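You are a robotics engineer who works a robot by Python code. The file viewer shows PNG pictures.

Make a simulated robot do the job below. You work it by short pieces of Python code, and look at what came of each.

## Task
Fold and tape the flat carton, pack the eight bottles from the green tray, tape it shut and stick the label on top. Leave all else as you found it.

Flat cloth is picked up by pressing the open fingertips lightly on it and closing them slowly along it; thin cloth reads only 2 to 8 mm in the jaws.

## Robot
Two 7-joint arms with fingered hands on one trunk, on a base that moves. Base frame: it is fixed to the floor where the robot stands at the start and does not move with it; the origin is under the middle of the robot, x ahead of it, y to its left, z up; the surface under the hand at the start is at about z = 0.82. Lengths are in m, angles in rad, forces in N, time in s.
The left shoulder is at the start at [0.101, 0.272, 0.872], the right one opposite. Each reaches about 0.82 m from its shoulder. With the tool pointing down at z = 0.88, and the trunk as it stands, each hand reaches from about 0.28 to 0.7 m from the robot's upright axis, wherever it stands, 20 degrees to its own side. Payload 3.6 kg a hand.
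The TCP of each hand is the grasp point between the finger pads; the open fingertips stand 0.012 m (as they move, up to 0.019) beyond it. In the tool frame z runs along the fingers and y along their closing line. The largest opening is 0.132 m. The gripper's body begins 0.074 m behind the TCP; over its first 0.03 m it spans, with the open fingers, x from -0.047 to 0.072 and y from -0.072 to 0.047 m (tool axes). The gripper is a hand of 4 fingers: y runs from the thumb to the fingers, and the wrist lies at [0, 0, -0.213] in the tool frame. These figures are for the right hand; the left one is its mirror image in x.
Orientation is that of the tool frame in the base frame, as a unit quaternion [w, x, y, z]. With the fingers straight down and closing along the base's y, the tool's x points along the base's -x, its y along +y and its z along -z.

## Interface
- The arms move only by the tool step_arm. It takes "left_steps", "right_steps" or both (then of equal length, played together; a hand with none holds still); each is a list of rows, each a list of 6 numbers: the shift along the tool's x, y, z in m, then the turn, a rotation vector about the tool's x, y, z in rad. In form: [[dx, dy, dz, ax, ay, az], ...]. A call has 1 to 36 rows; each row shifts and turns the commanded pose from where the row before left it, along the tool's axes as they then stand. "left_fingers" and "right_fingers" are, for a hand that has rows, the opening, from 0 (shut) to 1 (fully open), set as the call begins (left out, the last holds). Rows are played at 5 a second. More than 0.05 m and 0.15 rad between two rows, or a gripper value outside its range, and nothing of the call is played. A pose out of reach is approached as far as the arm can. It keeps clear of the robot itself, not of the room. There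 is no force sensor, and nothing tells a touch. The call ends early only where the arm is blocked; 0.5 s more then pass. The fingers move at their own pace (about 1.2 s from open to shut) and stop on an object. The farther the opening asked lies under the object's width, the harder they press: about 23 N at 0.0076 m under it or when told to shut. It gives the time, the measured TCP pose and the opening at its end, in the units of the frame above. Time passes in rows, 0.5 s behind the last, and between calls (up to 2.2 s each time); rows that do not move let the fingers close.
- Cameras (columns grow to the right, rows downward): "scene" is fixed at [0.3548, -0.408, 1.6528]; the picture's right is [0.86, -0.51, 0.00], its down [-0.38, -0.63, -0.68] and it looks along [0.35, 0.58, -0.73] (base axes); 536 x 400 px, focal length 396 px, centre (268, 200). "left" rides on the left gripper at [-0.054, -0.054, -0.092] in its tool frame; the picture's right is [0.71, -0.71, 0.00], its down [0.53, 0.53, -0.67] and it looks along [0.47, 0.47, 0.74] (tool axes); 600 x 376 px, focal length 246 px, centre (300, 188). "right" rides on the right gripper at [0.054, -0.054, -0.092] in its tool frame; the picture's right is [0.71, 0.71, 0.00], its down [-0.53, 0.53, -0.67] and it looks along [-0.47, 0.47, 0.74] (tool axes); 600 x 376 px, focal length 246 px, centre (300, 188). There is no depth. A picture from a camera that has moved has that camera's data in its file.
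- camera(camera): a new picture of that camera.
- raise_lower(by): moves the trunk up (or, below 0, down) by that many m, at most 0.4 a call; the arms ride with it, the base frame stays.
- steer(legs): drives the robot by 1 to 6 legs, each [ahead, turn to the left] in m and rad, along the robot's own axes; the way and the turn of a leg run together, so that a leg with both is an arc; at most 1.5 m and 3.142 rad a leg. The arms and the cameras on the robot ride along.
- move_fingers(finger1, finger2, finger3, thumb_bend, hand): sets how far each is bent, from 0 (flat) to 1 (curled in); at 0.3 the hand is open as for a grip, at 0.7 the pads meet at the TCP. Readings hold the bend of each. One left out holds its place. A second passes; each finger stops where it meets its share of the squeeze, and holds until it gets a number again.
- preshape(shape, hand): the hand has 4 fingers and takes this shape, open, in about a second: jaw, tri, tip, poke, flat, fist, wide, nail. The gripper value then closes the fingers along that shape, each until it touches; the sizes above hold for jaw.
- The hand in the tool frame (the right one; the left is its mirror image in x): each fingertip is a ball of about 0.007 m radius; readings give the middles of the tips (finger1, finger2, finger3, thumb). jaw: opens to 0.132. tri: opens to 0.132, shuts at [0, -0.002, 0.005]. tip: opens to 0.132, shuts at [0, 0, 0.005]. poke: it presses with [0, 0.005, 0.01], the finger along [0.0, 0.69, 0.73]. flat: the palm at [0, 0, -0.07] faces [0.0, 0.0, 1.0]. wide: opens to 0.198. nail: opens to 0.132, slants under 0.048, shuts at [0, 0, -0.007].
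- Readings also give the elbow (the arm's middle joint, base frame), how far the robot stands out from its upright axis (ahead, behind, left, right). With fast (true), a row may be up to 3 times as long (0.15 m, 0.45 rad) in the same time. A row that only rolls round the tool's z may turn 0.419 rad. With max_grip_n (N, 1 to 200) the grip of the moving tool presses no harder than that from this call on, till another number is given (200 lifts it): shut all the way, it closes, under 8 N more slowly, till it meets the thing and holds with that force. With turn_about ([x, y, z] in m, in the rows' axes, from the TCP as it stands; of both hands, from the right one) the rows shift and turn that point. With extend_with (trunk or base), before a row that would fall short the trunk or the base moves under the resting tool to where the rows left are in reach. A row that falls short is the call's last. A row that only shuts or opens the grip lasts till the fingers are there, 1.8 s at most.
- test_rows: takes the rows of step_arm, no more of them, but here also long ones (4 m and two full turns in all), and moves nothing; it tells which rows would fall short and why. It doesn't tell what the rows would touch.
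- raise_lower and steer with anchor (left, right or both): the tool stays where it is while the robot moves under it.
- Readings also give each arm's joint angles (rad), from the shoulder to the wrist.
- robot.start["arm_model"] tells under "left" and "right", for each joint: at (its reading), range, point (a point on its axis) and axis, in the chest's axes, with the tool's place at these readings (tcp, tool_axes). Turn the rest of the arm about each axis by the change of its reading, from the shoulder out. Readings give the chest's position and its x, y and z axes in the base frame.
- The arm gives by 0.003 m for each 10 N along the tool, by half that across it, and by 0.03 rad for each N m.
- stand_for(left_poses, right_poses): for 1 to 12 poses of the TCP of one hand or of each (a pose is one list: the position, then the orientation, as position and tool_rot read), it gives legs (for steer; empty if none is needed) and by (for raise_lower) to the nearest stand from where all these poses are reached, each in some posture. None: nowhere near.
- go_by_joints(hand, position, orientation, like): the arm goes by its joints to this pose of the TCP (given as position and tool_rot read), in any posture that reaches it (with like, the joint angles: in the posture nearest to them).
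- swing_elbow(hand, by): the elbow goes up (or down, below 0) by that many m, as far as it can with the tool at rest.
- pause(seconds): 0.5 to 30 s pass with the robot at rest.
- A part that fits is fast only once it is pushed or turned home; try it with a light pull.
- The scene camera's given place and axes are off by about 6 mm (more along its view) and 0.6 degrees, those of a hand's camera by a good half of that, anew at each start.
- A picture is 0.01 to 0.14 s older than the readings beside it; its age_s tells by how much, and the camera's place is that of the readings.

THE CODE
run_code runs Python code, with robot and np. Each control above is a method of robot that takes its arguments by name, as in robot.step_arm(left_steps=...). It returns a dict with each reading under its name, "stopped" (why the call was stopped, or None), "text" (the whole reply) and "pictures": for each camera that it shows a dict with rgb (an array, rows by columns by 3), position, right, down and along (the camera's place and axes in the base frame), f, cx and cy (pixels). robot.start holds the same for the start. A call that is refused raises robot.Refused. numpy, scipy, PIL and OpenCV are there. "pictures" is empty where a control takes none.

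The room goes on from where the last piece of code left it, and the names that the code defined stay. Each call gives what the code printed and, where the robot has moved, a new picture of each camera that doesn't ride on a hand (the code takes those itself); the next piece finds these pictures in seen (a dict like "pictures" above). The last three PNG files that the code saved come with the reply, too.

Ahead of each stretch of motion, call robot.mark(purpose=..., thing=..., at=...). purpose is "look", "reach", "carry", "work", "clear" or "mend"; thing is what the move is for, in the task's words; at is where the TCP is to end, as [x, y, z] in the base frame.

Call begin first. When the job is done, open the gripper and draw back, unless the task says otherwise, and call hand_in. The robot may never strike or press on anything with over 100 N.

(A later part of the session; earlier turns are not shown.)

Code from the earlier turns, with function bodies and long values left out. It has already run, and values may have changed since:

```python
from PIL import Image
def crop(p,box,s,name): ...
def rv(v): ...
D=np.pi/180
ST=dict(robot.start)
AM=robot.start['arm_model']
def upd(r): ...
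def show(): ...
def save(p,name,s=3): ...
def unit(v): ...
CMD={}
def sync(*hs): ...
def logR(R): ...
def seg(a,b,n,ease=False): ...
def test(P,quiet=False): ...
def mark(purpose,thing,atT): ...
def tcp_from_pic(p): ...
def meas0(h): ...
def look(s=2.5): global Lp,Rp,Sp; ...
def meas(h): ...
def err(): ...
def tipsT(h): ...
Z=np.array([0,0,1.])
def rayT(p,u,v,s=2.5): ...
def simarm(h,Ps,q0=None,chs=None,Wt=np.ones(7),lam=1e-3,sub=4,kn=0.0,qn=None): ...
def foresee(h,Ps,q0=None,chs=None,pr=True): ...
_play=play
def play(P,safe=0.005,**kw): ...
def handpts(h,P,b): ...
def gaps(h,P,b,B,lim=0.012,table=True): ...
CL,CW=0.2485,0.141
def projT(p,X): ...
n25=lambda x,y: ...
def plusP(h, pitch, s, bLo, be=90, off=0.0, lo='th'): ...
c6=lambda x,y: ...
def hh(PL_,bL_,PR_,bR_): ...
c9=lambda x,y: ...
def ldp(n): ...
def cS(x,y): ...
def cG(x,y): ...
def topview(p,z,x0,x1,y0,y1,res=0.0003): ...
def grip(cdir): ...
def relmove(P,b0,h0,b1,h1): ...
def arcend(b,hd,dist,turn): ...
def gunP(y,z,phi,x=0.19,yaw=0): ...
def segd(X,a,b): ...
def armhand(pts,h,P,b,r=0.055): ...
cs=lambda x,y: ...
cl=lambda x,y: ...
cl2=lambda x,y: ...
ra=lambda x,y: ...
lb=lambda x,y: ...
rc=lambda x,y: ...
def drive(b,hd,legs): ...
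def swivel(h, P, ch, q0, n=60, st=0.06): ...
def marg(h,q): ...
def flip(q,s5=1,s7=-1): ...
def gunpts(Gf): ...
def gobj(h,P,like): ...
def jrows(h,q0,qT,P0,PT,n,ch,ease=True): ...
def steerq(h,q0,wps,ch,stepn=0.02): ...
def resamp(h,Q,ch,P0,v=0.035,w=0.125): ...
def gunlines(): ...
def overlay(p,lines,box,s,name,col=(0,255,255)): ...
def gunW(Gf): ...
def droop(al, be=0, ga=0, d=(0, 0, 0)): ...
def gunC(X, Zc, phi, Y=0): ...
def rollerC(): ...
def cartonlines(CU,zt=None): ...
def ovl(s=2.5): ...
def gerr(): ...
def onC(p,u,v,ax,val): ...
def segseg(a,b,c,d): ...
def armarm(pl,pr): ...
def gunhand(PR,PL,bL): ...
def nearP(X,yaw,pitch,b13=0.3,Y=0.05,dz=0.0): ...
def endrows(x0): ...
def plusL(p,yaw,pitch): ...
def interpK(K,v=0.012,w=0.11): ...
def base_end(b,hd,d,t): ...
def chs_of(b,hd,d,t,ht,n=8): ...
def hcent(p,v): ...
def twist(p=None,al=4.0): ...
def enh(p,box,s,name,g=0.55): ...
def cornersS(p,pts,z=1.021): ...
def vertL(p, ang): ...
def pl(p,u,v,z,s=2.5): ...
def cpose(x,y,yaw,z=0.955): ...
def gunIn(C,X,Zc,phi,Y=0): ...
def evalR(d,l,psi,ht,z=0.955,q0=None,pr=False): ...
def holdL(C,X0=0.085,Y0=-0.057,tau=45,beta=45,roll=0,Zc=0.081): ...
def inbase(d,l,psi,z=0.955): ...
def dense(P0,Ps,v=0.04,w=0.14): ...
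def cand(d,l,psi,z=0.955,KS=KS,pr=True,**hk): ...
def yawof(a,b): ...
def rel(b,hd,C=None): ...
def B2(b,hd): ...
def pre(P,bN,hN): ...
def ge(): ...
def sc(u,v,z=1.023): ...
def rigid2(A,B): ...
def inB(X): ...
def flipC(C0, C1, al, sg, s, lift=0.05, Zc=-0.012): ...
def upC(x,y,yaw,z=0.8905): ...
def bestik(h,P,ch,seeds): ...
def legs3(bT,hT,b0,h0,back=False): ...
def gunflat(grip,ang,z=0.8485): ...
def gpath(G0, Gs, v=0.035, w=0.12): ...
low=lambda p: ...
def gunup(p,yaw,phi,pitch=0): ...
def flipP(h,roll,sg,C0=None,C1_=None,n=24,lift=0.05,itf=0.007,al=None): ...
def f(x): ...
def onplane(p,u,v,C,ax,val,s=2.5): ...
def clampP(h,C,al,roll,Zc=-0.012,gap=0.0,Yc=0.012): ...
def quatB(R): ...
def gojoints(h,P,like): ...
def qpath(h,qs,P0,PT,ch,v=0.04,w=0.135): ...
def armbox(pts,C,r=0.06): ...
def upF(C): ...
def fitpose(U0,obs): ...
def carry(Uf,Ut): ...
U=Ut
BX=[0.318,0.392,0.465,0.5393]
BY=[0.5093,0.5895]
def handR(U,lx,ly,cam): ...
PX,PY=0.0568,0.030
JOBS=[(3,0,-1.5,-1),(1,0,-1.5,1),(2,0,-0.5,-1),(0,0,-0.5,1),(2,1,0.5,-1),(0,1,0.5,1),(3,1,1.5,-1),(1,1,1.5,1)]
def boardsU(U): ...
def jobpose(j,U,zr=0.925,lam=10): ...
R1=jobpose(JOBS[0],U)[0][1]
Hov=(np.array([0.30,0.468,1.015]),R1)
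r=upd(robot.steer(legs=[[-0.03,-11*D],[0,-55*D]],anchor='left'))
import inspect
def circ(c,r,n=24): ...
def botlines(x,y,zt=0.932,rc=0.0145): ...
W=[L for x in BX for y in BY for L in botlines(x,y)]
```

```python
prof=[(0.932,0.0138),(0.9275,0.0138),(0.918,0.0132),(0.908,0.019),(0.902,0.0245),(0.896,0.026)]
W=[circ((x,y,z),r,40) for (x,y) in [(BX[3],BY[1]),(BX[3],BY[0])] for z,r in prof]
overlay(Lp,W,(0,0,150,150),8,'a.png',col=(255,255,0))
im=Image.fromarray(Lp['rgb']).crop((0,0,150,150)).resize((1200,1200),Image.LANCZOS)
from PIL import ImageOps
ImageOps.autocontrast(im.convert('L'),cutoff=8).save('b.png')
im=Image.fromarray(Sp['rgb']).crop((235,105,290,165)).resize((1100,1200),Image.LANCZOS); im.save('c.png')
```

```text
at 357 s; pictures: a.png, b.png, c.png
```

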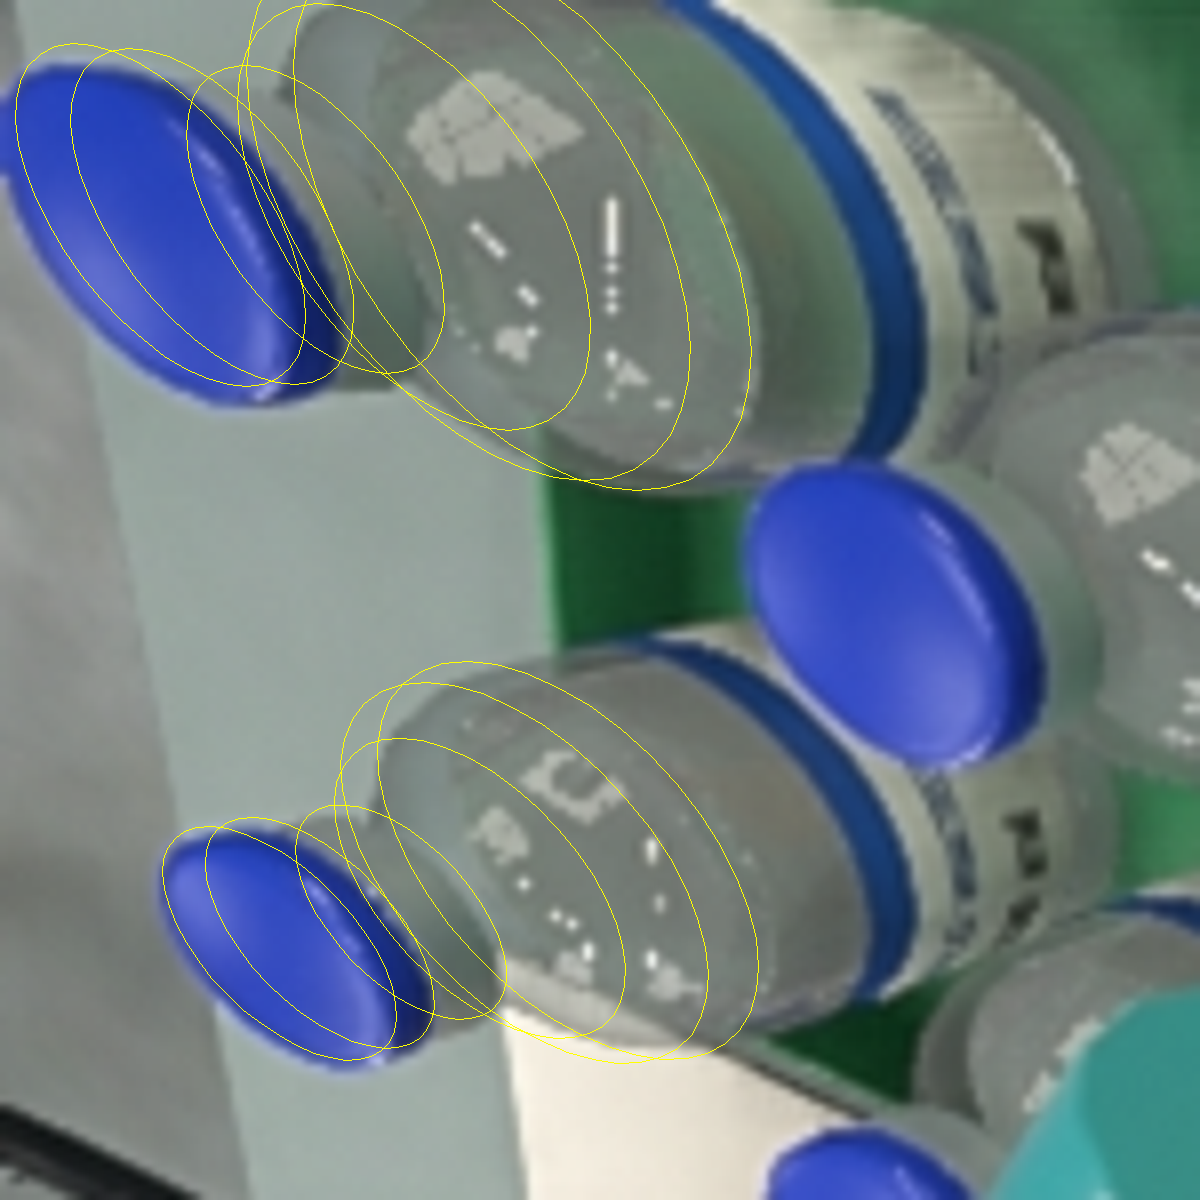

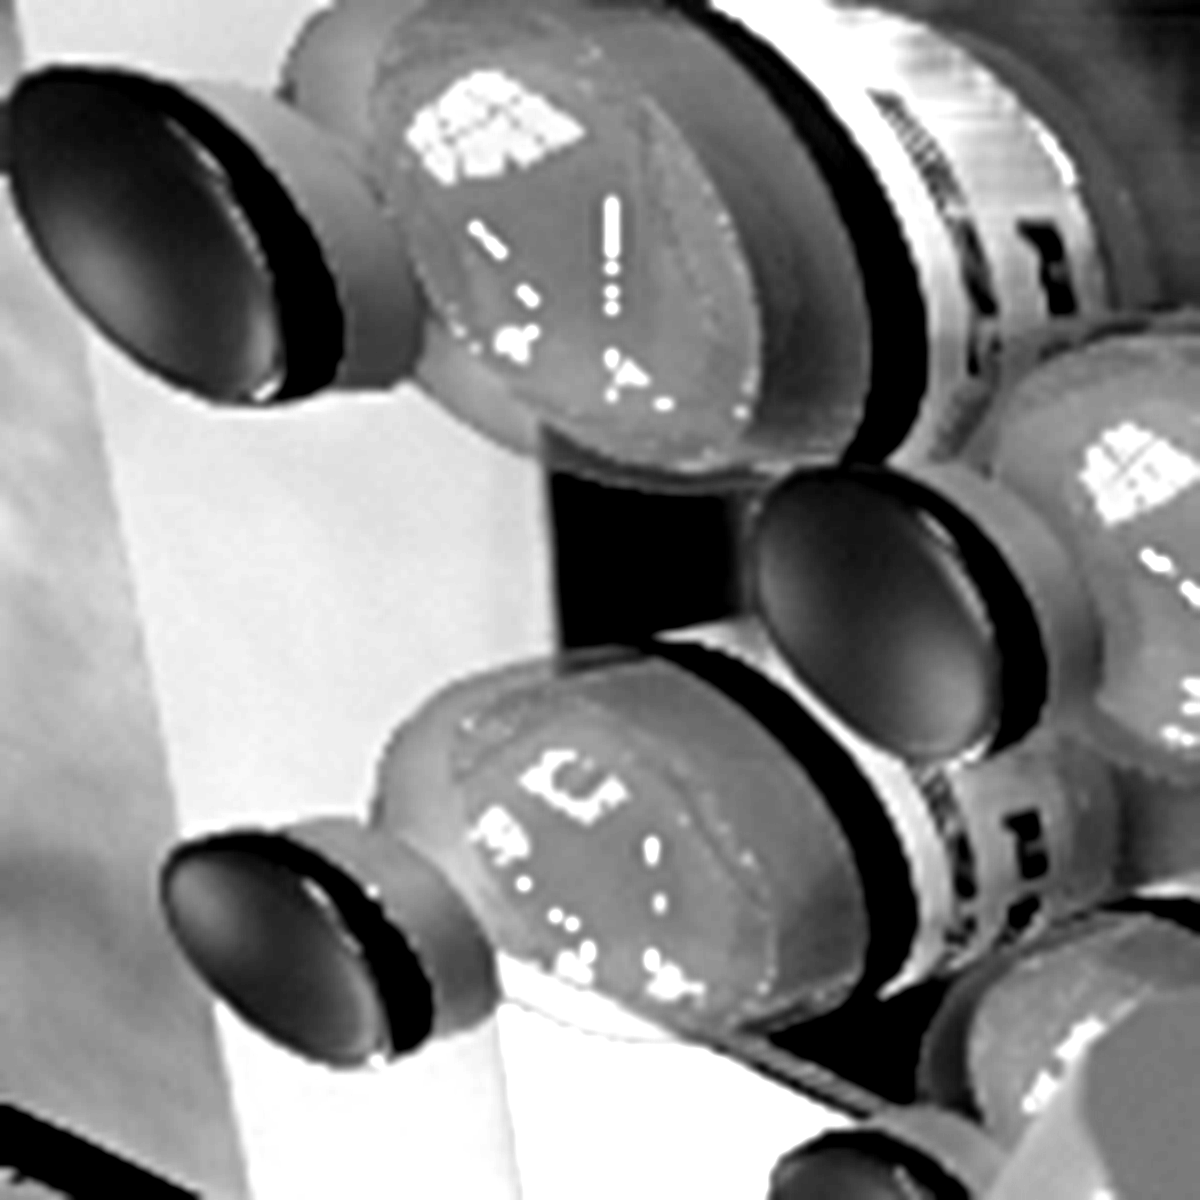

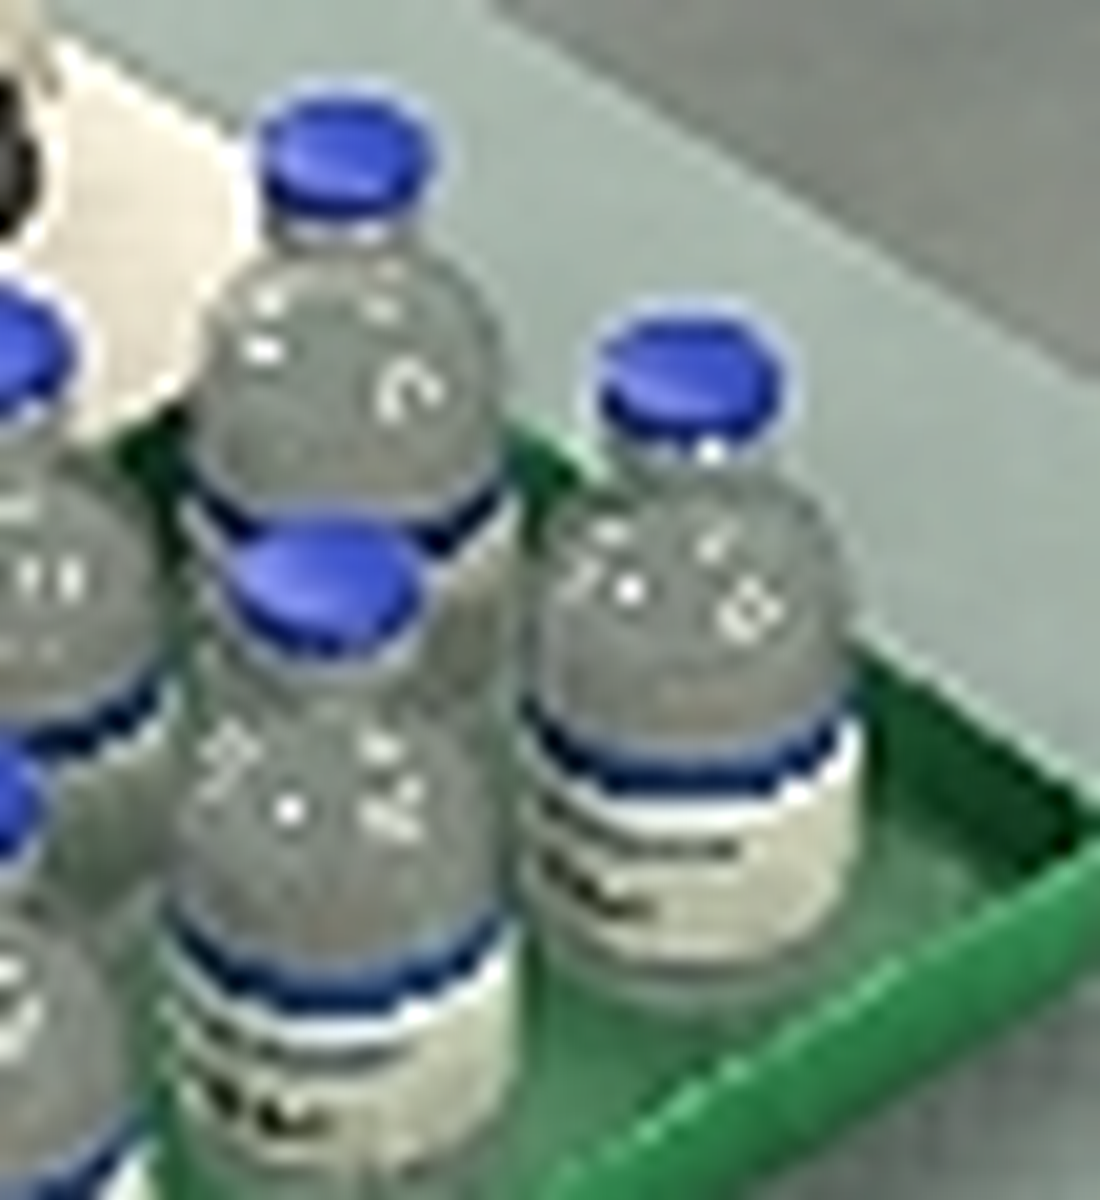

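```python
def botgap(h,P,b,cs,dz=0.0):
    X,Rr,N=handpts(h,P,b); best=(9,None,None)
    for k,c in enumerate(cs):
        r=np.hypot(X[:,0]-c[0],X[:,1]-c[1])
        for (rr,zt) in ((0.0142,0.932+dz),(0.026,0.903+dz)):
            g=np.hypot(np.maximum(r-rr,0),np.maximum(X[:,2]-zt,0))-Rr; i=g.argmin()
            if g[i]<best[0]: best=(round(float(g[i]),4),N[i],k)
    return best
def op2b(o): return 0.7-0.4*o
ZR=0.924
left=[(ix,iy) for ix in range(4) for iy in range(2)]
placed=[]
B=boardsU(U)
for j in JOBS:
    pk,pl=jobpose(j,U,zr=ZR); left.remove(j[:2]); cs=[(BX[a],BY[b]) for a,b in left]
    print(j,'pick',[botgap('left',pk,op2b(o),cs) for o in (0.35,0.45)] if cs else None)
    print('    place',[gaps('left',pl,b,B,table=False) for b in (0.62,0.585)],botgap('left',pl,0.585,placed,0.003) if placed else None)
    placed.append(pl[0]+0.0047*pl[1][:,2])
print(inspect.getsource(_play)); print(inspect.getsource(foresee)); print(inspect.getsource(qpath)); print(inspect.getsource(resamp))
```

```text
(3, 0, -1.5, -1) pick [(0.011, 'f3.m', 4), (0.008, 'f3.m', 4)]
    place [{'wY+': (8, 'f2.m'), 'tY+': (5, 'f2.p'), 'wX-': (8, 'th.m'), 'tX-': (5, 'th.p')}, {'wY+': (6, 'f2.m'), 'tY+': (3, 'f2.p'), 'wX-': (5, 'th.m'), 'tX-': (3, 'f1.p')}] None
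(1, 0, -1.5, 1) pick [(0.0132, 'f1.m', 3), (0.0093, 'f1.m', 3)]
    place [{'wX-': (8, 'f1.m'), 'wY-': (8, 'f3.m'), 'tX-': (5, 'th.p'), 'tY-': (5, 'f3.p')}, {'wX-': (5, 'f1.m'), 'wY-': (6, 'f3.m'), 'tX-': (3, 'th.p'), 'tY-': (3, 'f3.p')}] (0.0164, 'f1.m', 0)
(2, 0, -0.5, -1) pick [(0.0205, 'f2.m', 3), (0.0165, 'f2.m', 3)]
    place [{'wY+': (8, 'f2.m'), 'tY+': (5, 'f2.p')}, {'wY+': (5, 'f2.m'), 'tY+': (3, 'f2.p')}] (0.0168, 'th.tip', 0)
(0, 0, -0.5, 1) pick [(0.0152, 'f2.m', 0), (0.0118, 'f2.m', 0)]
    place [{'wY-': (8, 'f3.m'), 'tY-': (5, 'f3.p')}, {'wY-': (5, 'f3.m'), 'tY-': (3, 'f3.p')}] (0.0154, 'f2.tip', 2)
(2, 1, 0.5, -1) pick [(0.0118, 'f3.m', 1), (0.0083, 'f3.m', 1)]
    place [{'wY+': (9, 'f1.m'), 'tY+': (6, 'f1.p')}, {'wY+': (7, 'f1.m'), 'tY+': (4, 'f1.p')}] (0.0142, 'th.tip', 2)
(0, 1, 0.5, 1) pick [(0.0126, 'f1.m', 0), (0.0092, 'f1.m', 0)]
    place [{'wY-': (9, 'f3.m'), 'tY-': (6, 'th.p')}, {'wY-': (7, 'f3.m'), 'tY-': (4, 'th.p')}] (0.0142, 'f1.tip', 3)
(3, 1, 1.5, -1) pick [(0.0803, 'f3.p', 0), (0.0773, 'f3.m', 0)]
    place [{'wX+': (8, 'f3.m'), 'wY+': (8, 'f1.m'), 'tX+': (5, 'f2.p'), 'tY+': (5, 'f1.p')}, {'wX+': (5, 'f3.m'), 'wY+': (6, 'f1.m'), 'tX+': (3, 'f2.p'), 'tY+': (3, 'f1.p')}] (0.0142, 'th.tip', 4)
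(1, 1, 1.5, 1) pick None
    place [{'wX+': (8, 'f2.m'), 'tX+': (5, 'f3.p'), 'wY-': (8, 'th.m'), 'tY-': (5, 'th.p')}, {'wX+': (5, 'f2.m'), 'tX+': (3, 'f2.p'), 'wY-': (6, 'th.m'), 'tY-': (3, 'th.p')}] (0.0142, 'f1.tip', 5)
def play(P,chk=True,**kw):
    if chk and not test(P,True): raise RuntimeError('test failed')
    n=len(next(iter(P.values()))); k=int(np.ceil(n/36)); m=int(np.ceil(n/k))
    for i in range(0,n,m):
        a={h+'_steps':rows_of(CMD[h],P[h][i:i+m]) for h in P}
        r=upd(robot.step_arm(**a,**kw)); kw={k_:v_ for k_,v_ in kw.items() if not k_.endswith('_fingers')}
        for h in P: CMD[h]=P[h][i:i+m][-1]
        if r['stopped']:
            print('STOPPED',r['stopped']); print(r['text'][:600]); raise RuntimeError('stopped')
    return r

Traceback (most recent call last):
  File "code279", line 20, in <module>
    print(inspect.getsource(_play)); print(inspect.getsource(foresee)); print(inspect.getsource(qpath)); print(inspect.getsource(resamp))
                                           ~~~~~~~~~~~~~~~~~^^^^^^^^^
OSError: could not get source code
at 357 s; pictures: none, as the robot has not moved
```

```python
def flow(Ps,rad=0.05,v=0.045,w=0.13,a=0.014,v0=0.012,v1=0.008):
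    # rounded polyline through poses Ps (first = start); rows with a trapezoid speed
    n=len(Ps); rad=[rad]*n if np.isscalar(rad) else [0]+list(rad)+[0]
    def lerp(A,B_,s): return (A[0]+(B_[0]-A[0])*s,A[1]@rv(logR(A[1].T@B_[1])*s))
    def dist(A,B_): return max(np.linalg.norm(A[0]-B_[0]),np.linalg.norm(logR(A[1].T@B_[1]))*v/w)
    Ps=[(np.asarray(p,float),R) for p,R in Ps]; pts=[Ps[0]]
    for i in range(1,n):
        if i<n-1:
            l0=dist(Ps[i-1],Ps[i]); l1=dist(Ps[i],Ps[i+1]); r=rad[i]; r0,r1=(r,r) if np.isscalar(r) else r
            A=lerp(Ps[i],Ps[i-1],min(r0/l0,0.5 if i>1 else 1.0)); B_=lerp(Ps[i],Ps[i+1],min(r1/l1,0.5 if i<n-2 else 1.0))
            pts+=seg(pts[-1],A,20)
            for s in np.linspace(0,1,21)[1:]: pts.append(lerp(lerp(A,Ps[i],s),lerp(Ps[i],B_,s),s))
        else: pts+=seg(pts[-1],Ps[i],20)
    S=np.concatenate([[0],np.cumsum([dist(pts[i],pts[i+1]) for i in range(len(pts)-1)])]); Ltot=S[-1]
    ss=np.linspace(0,Ltot,400); vv=np.minimum(v,np.minimum(np.sqrt(v0**2+2*a*ss),np.sqrt(v1**2+2*a*(Ltot-ss))))
    tt=np.concatenate([[0],np.cumsum(np.diff(ss)/(0.5*(vv[1:]+vv[:-1])))]); m=max(1,int(np.ceil(tt[-1]))); o=[]
    for s in np.interp(np.arange(1,m+1)/m*tt[-1],tt,ss):
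        i=min(max(np.searchsorted(S,s)-1,0),len(pts)-2); o.append(lerp(pts[i],pts[i+1],min(1,(s-S[i])/max(S[i+1]-S[i],1e-9))))
    o[-1]=Ps[-1]; return o
def upz(P,dz): return (P[0]+Z*dz,P[1])
def atz(P,z): return (np.array([P[0][0],P[0][1],z]),P[1])
def botc(pk,P): return P[0]-pk[0]   # shift of the bottle
def carry(pk,pl,end=None):
    return flow([pk,upz(pk,0.20),upz(pl,0.255),pl if end is None else upz(pl,end)][:4],rad=[(0.075,0.09),(0.06,0.04)])
def fetch(pl,pk,end=None):
    return flow([pl,upz(pl,0.15),(pk[0]+Z*0.13,pk[1]),pk if end is None else upz(pk,end)],rad=[(0.04,0.05),(0.09,0.08)])
q=np.array(ST['left_joint angles']); cur=CMD['left']; left=[(ix,iy) for ix in range(4) for iy in range(2)]
def botclear(pk,rows,cs,B):
    m1=9;m2=9
    for P in dense(rows[0],rows[1:],0.01):
        c=pk[0]+0.0047*pk[1][:,2]+(P[0]-pk[0]); zb=0.8225+(P[0]-pk[0])[2]
        for d in cs: m1=min(m1,np.hypot(max(np.hypot(*(c[:2]-d))-0.052,0),max(zb-0.932,0)))
        l=(c-U[0])@U[1]; e=min(abs(abs(l[0])-CL/2) if abs(l[1])<CW/2 else 9,abs(abs(l[1])-CW/2) if abs(l[0])<CL/2 else 9,np.hypot(abs(l[0])-CL/2,abs(l[1])-CW/2))
        m2=min(m2,np.hypot(max(e-0.026-0.002,0),max(zb-1.0225,0)))
    return round(m1,3),round(m2,3)
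for k,j in enumerate(JOBS):
    pk,pl=jobpose(j,U,zr=ZR); left.remove(j[:2]); cs=[np.array([BX[a],BY[b]]) for a,b in left]
    r0=flow([cur,upz(pk,0.09),pk],rad=0.05) if k==0 else fetch(cur,pk)
    r1=carry(pk,pl); o=simarm('left',r0+r1,q0=q); q=o[-1][0]; Q=np.array([x[0] for x in o])
    hg=min([min([v[0] for v in gaps('left',P,0.57,B,lim=0.05,table=False).values()] or [50]) for P in r0])
    print(k,len(r0),len(r1),'err %.4f'%max(x[2] for x in o),'marg %.2f'%min(marg('left',x[0]) for x in o),'dq %.2f'%np.abs(np.diff(Q,axis=0)).max(),botclear(pk,r1,cs,B),hg,'minelb %.2f'%min(x[1][3][2] for x in o),np.round(o[len(r0)-1][0],2),np.round(q,2))
    cur=pl
```

```text
Traceback (most recent call last):
  File "code280", line 42, in <module>
    print(k,len(r0),len(r1),'err %.4f'%max(x[2] for x in o),'marg %.2f'%min(marg('left',x[0]) for x in o),'dq %.2f'%np.abs(np.diff(Q,axis=0)).max(),botclear(pk,r1,cs,B),hg,'minelb %.2f'%min(x[1][3][2] for x in o),np.round(o[len(r0)-1][0],2),np.round(q,2))
                                                                        ~~~^^^^^^^^^^^^^^^^^^^^^^^^^^^^^^
ValueError: The truth value of an array with more than one element is ambiguous. Use a.any() or a.all()
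at 357 s; pictures: none, as the robot has not moved
```

```python
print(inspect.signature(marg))
RG=np.array(AM['left']['range'])
def mg(q): return np.minimum(q-RG[:,0],RG[:,1]-q).min()
q=np.array(ST['left_joint angles']); cur=CMD['left']; left=[(ix,iy) for ix in range(4) for iy in range(2)]
for k,j in enumerate(JOBS):
    pk,pl=jobpose(j,U,zr=ZR); left.remove(j[:2]); cs=[np.array([BX[a],BY[b]]) for a,b in left]
    r0=flow([cur,upz(pk,0.09),pk],rad=0.05) if k==0 else fetch(cur,pk)
    r1=carry(pk,pl); o=simarm('left',r0+r1,q0=q); q=o[-1][0]; Q=np.array([x[0] for x in o])
    hg=min([min([v[0] for v in gaps('left',P,0.57,B,lim=0.05,table=False).values()] or [50]) for P in r0])
    print(k,len(r0),len(r1),'err %.4f'%max(x[2] for x in o),'marg %.2f'%min(mg(x[0]) for x in o),'dq %.2f'%np.abs(np.diff(Q,axis=0)).max(),botclear(pk,r1,cs,B),hg,'minelb %.2f'%min(x[1][3][2] for x in o),np.round(o[len(r0)-1][0],2),np.round(q,2))
    cur=pl
print(RG)
```

```text
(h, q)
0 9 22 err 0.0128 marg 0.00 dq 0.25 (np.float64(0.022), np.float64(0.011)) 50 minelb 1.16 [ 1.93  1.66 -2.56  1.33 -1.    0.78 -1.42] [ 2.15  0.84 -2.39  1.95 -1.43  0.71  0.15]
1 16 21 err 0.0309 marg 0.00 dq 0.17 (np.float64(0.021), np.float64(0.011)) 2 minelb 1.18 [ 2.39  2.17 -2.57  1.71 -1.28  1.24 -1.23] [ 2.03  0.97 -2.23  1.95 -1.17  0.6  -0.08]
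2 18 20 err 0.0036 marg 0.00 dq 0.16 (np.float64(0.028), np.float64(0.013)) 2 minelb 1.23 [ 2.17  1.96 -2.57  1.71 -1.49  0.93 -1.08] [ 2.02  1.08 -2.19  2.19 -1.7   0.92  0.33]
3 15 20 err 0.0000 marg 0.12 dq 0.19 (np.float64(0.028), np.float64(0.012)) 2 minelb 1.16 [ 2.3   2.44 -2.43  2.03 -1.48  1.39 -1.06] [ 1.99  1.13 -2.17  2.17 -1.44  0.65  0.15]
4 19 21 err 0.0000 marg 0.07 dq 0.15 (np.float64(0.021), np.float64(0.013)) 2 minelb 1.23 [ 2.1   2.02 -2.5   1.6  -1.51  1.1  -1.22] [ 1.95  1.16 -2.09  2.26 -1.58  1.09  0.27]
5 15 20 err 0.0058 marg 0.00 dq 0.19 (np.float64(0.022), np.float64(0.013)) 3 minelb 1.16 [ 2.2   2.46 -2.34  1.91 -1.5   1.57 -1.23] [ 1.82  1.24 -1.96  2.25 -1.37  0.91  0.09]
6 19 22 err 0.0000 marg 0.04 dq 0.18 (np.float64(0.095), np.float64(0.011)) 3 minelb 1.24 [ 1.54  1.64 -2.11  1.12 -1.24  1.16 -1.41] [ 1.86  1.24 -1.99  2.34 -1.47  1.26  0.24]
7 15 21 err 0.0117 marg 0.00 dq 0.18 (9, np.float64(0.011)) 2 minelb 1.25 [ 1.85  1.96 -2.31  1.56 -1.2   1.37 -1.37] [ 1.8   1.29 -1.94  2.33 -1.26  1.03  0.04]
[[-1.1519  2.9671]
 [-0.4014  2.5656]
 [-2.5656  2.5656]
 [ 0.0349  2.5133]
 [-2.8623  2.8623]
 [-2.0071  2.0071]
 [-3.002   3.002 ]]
at 357 s; pictures: none, as the robot has not moved
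```

```python
pk,pl=jobpose(JOBS[0],U,zr=ZR)
r0=flow([CMD['left'],upz(pk,0.09),upz(pk,0.028)],rad=0.05)
print(test({'left':r0+[pk]+carry(pk,pl)}))
mark('reach','first bottle',pk[0])
play({'left':r0},left_fingers=0.38)
err(); look()
W=[circ((x,y,0.932),0.0142) for x in BX for y in BY]
overlay(Lp,W,(0,0,600,376),2.5,'a.png',col=(255,255,0))
```

```text
32 rows; every row is in reach
left fingertips at the last pose, as now bent (base frame): [[0.718, 0.027, 0.934], [0.688, 0.067, 0.925], [0.648, 0.036, 0.916], [0.679, -0.004, 0.925]]
True
  left elbow z 1.163..1.282 end [0.24 0.62 1.28] q [ 2.02  1.7  -2.55  1.34 -1.07  0.87 -1.4 ] min|q6| 0.87 margin 0.00 (j3) err 0.000 {}
left pos [0.5382 0.5084 0.9554] err mm [ 0.  -1.2 -1.1] rot err [ 0.001  0.003 -0.004] w 0.0495 bend [0.55, 0.55, 0.55, 0.55] q [ 1.7   1.77 -2.12  1.36 -1.2   0.96 -1.34] elb z 1.2577
right pos [-0.3    -0.2566  1.0463] err mm [-0.4 -1.   0.1] rot err [-0.     0.    -0.002] w 0.0795 bend [0.46, 0.46, 0.46, 0.46] q [ 0.37  1.77 -0.64  1.52 -0.18  1.48 -1.25] elb z 1.2128
at 359 s; pictures: scene, b.png, c.png, a.png
```

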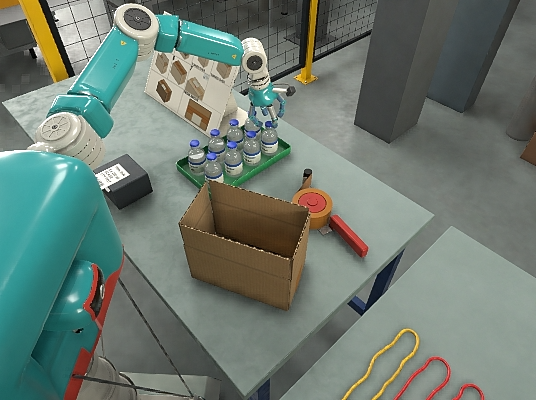

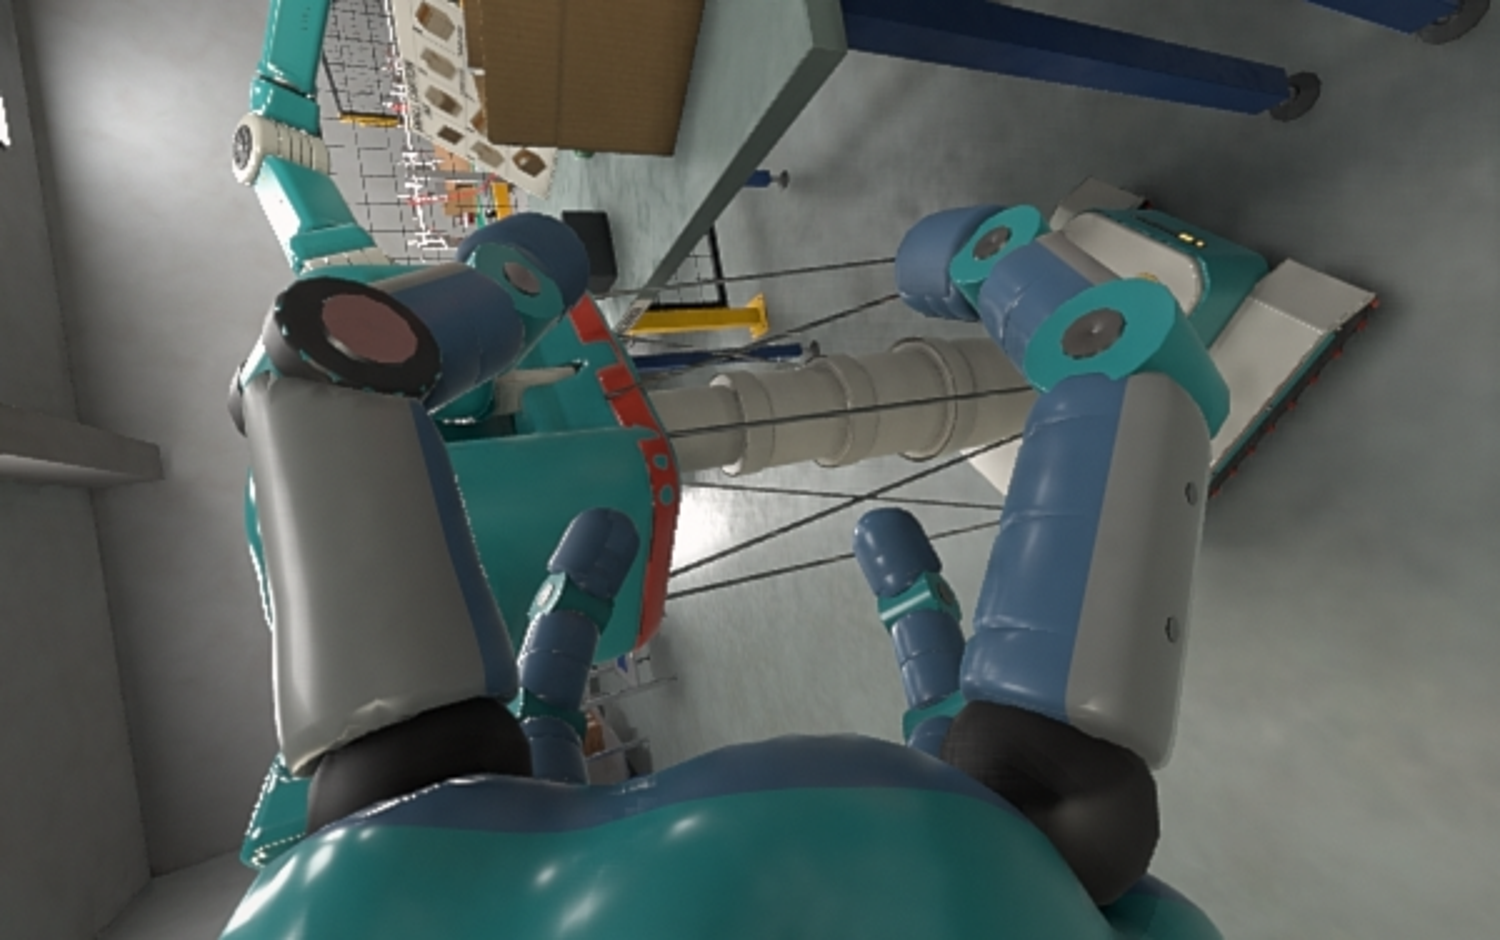

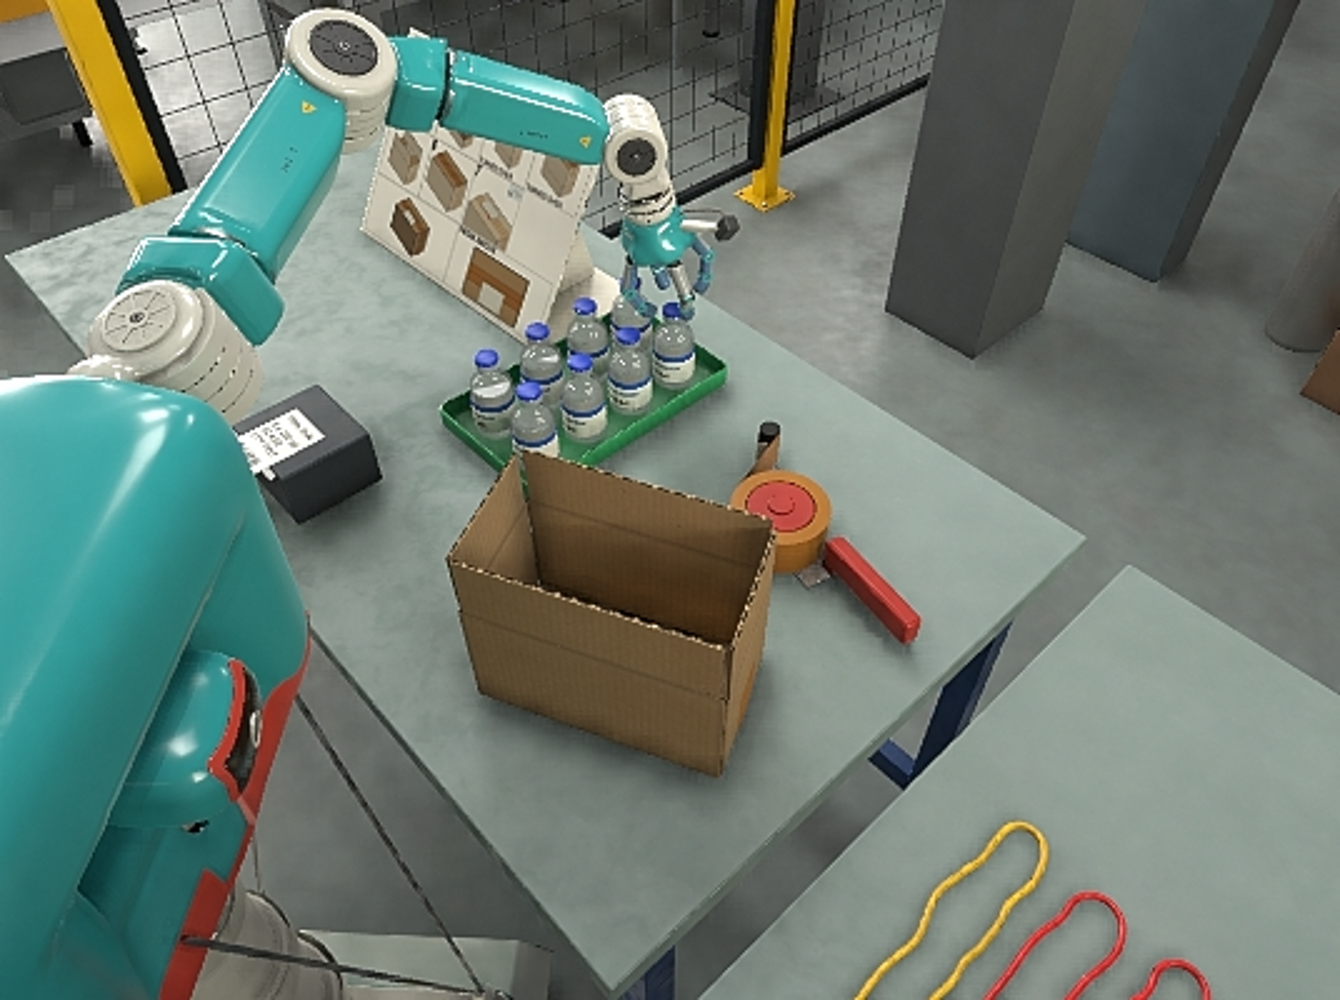

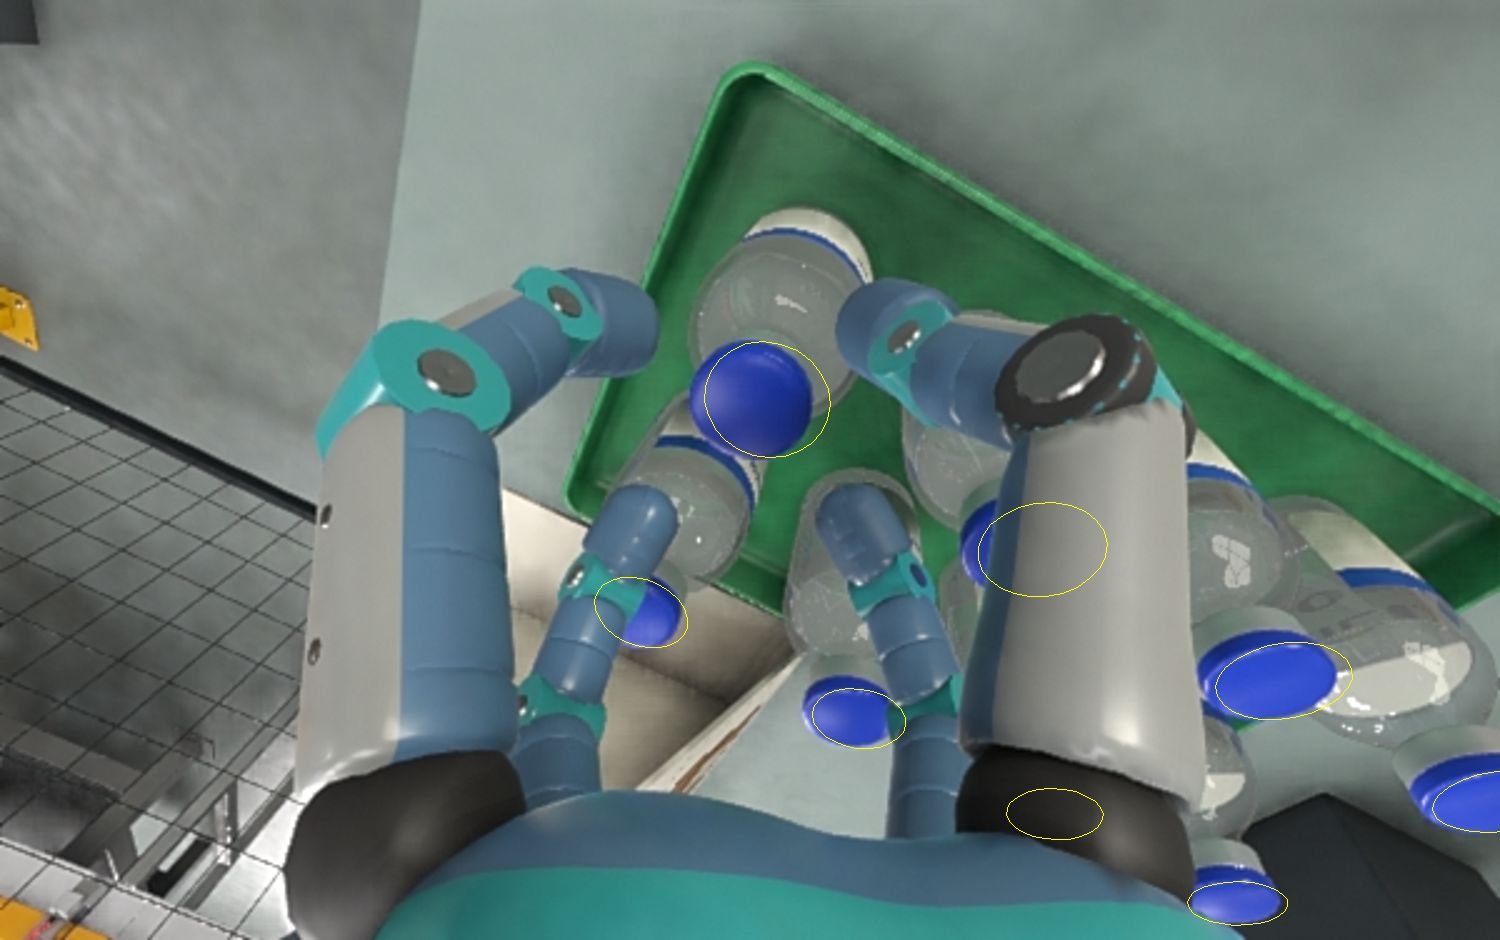

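```python
import cv2
def camtool(p):
    a,R=tcp_from_pic(p); return a,R
def capblobs(p,minA=60):
    im=p['rgb'].astype(float); m=((im[...,2]-im[...,1]>55)&(im[...,2]-im[...,0]>60)&(im[...,2]>90)).astype(np.uint8)
    m=cv2.morphologyEx(m,cv2.MORPH_OPEN,np.ones((3,3),np.uint8)); cs,_=cv2.findContours(m,cv2.RETR_EXTERNAL,cv2.CHAIN_APPROX_NONE)
    return [c[:,0,:].astype(float)+0.5 for c in cs if cv2.contourArea(c)>minA]
def capfit(p,P=None,z=0.9305):
    # caps on the plane z, the camera taken as riding on the tool pose P
    a,R=tcp_from_pic(p); out=[]
    for c in capblobs(p):
        pts=[]
        for u,v in c:
            o,d=rayT(p,u,v,1)
            if P is not None: o=P[0]+P[1]@(R.T@(o-a)); d=P[1]@(R.T@d)
            pts.append(o+d*(z-o[2])/d[2])
        pts=np.array(pts)[:,:2]; A=np.c_[2*pts,np.ones(len(pts))]; s=np.linalg.lstsq(A,(pts**2).sum(1),rcond=None)[0]; r=np.sqrt(s[2]+s[0]**2+s[1]**2)
        res=np.std(np.linalg.norm(pts-s[:2],axis=1)); out.append((s[:2],r,res))
    return out
for nm,P in (('pic',None),('meas',meas('left')),('cmd',CMD['left'])):
    print(nm,[(np.round(c,4).tolist(),round(r,4),round(e,4)) for c,r,e in capfit(Lp,P) if e<0.0012])
print(tcp_from_pic(Lp)[0],meas0('left')[0],CMD['left'][0])
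print(tipsT('left'))
```

```text
Traceback (most recent call last):
  File "code20", line 3, in meas
    p=cal(robot.camera(camera=h)['pictures'][h],h); a,R=tcp_from_pic(p); b,R2_=meas0(h); U,_,Vt=np.linalg.svd(R+R2_); return (a+b)/2,U@Vt
                                                        ~~~~~~~~~~~~^^^
  File "code17", line 8, in tcp_from_pic
    R=A@camtool(h).T; return toT(raw['position']-R@CAMOFF[h]),RT.T@R
        ~~~~~~~^^^
  File "code283", line 4, in camtool
    a,R=tcp_from_pic(p); return a,R
        ~~~~~~~~~~~~^^^
  File "code17", line 7, in tcp_from_pic
    h=p['cam']; raw=p['raw']; A=np.stack([raw['right'],raw['down'],raw['along']],1)
      ~^^^^^^^
TypeError: string indices must be integers, not 'str'
at 359 s; pictures: none, as the robot has not moved
```

```python
import linecache
def camtool(h):
    s=-1 if h=='left' else 1
    r=unit([1,s,0]); a=unit([-s*0.472,0.472,0.744]); d=np.cross(a,r); return np.stack([r,d,a],1)
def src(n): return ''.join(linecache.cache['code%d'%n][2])
for nm,P in (('pic',None),('meas',meas('left')),('cmd',CMD['left'])):
    print(nm,[(np.round(c,4).tolist(),round(r,4),round(e,4)) for c,r,e in capfit(Lp,P) if e<0.0012])
print(tcp_from_pic(Lp)[0],meas0('left')[0],CMD['left'][0])
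print(tipsT('left'))
```

```text
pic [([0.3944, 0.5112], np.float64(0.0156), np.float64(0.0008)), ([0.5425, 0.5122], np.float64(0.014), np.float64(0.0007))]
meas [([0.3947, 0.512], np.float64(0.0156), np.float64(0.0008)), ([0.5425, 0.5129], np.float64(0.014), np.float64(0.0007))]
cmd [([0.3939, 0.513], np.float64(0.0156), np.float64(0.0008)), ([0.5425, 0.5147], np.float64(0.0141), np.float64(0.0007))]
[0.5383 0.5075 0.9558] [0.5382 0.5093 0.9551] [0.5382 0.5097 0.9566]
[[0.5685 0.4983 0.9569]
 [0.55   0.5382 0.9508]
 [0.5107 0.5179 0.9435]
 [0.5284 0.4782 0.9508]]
at 359 s; pictures: none, as the robot has not moved
```

```python
OFF=np.array([0.003,0.0038,0.0])
pk0=(pk[0]+OFF+Z*0.001,pk[1])
mark('reach','first bottle',pk0[0])
play({'left':flow([CMD['left'],(pk0[0]+Z*0.014,pk[1]),pk0],rad=0.01,v=0.015)})
play({'left':[pk0]},left_fingers=0.0)
err(); look(); print(tipsT('left'))
crop(Sp,(225,70,315,170),10,'c.png'); save(Lp,'a.png',2.5)
```

```text
left elbow z 1.250..1.254 end [0.25 0.63 1.25] q [ 1.61  1.73 -2.12  1.33 -1.15  0.88 -1.38] min|q6| 0.88 margin 0.44 (j3) err 0.000 {}
  left elbow z 1.250..1.250 end [0.25 0.63 1.25] q [ 1.61  1.73 -2.12  1.33 -1.15  0.88 -1.38] min|q6| 0.88 margin 0.44 (j3) err 0.000 {}
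left pos [0.5426 0.5134 0.9283] err mm [ 1.3 -0.  -1.3] rot err [ 0.003  0.004 -0.003] w 0.023 bend [0.65, 0.64, 0.62, 0.62] q [ 1.62  1.73 -2.13  1.33 -1.15  0.88 -1.38] elb z 1.2537
right pos [-0.2999 -0.2566  1.0464] err mm [-0.3 -1.   0.2] rot err [-0.     0.001 -0.   ] w 0.0795 bend [0.46, 0.46, 0.46, 0.46] q [ 0.37  1.77 -0.64  1.52 -0.18  1.48 -1.25] elb z 1.2128
[[0.5576 0.5077 0.927 ]
 [0.5487 0.5279 0.923 ]
 [0.5253 0.5201 0.9182]
 [0.5379 0.4958 0.9234]]
at 361 s; pictures: scene, b.png, c.png, a.png
```

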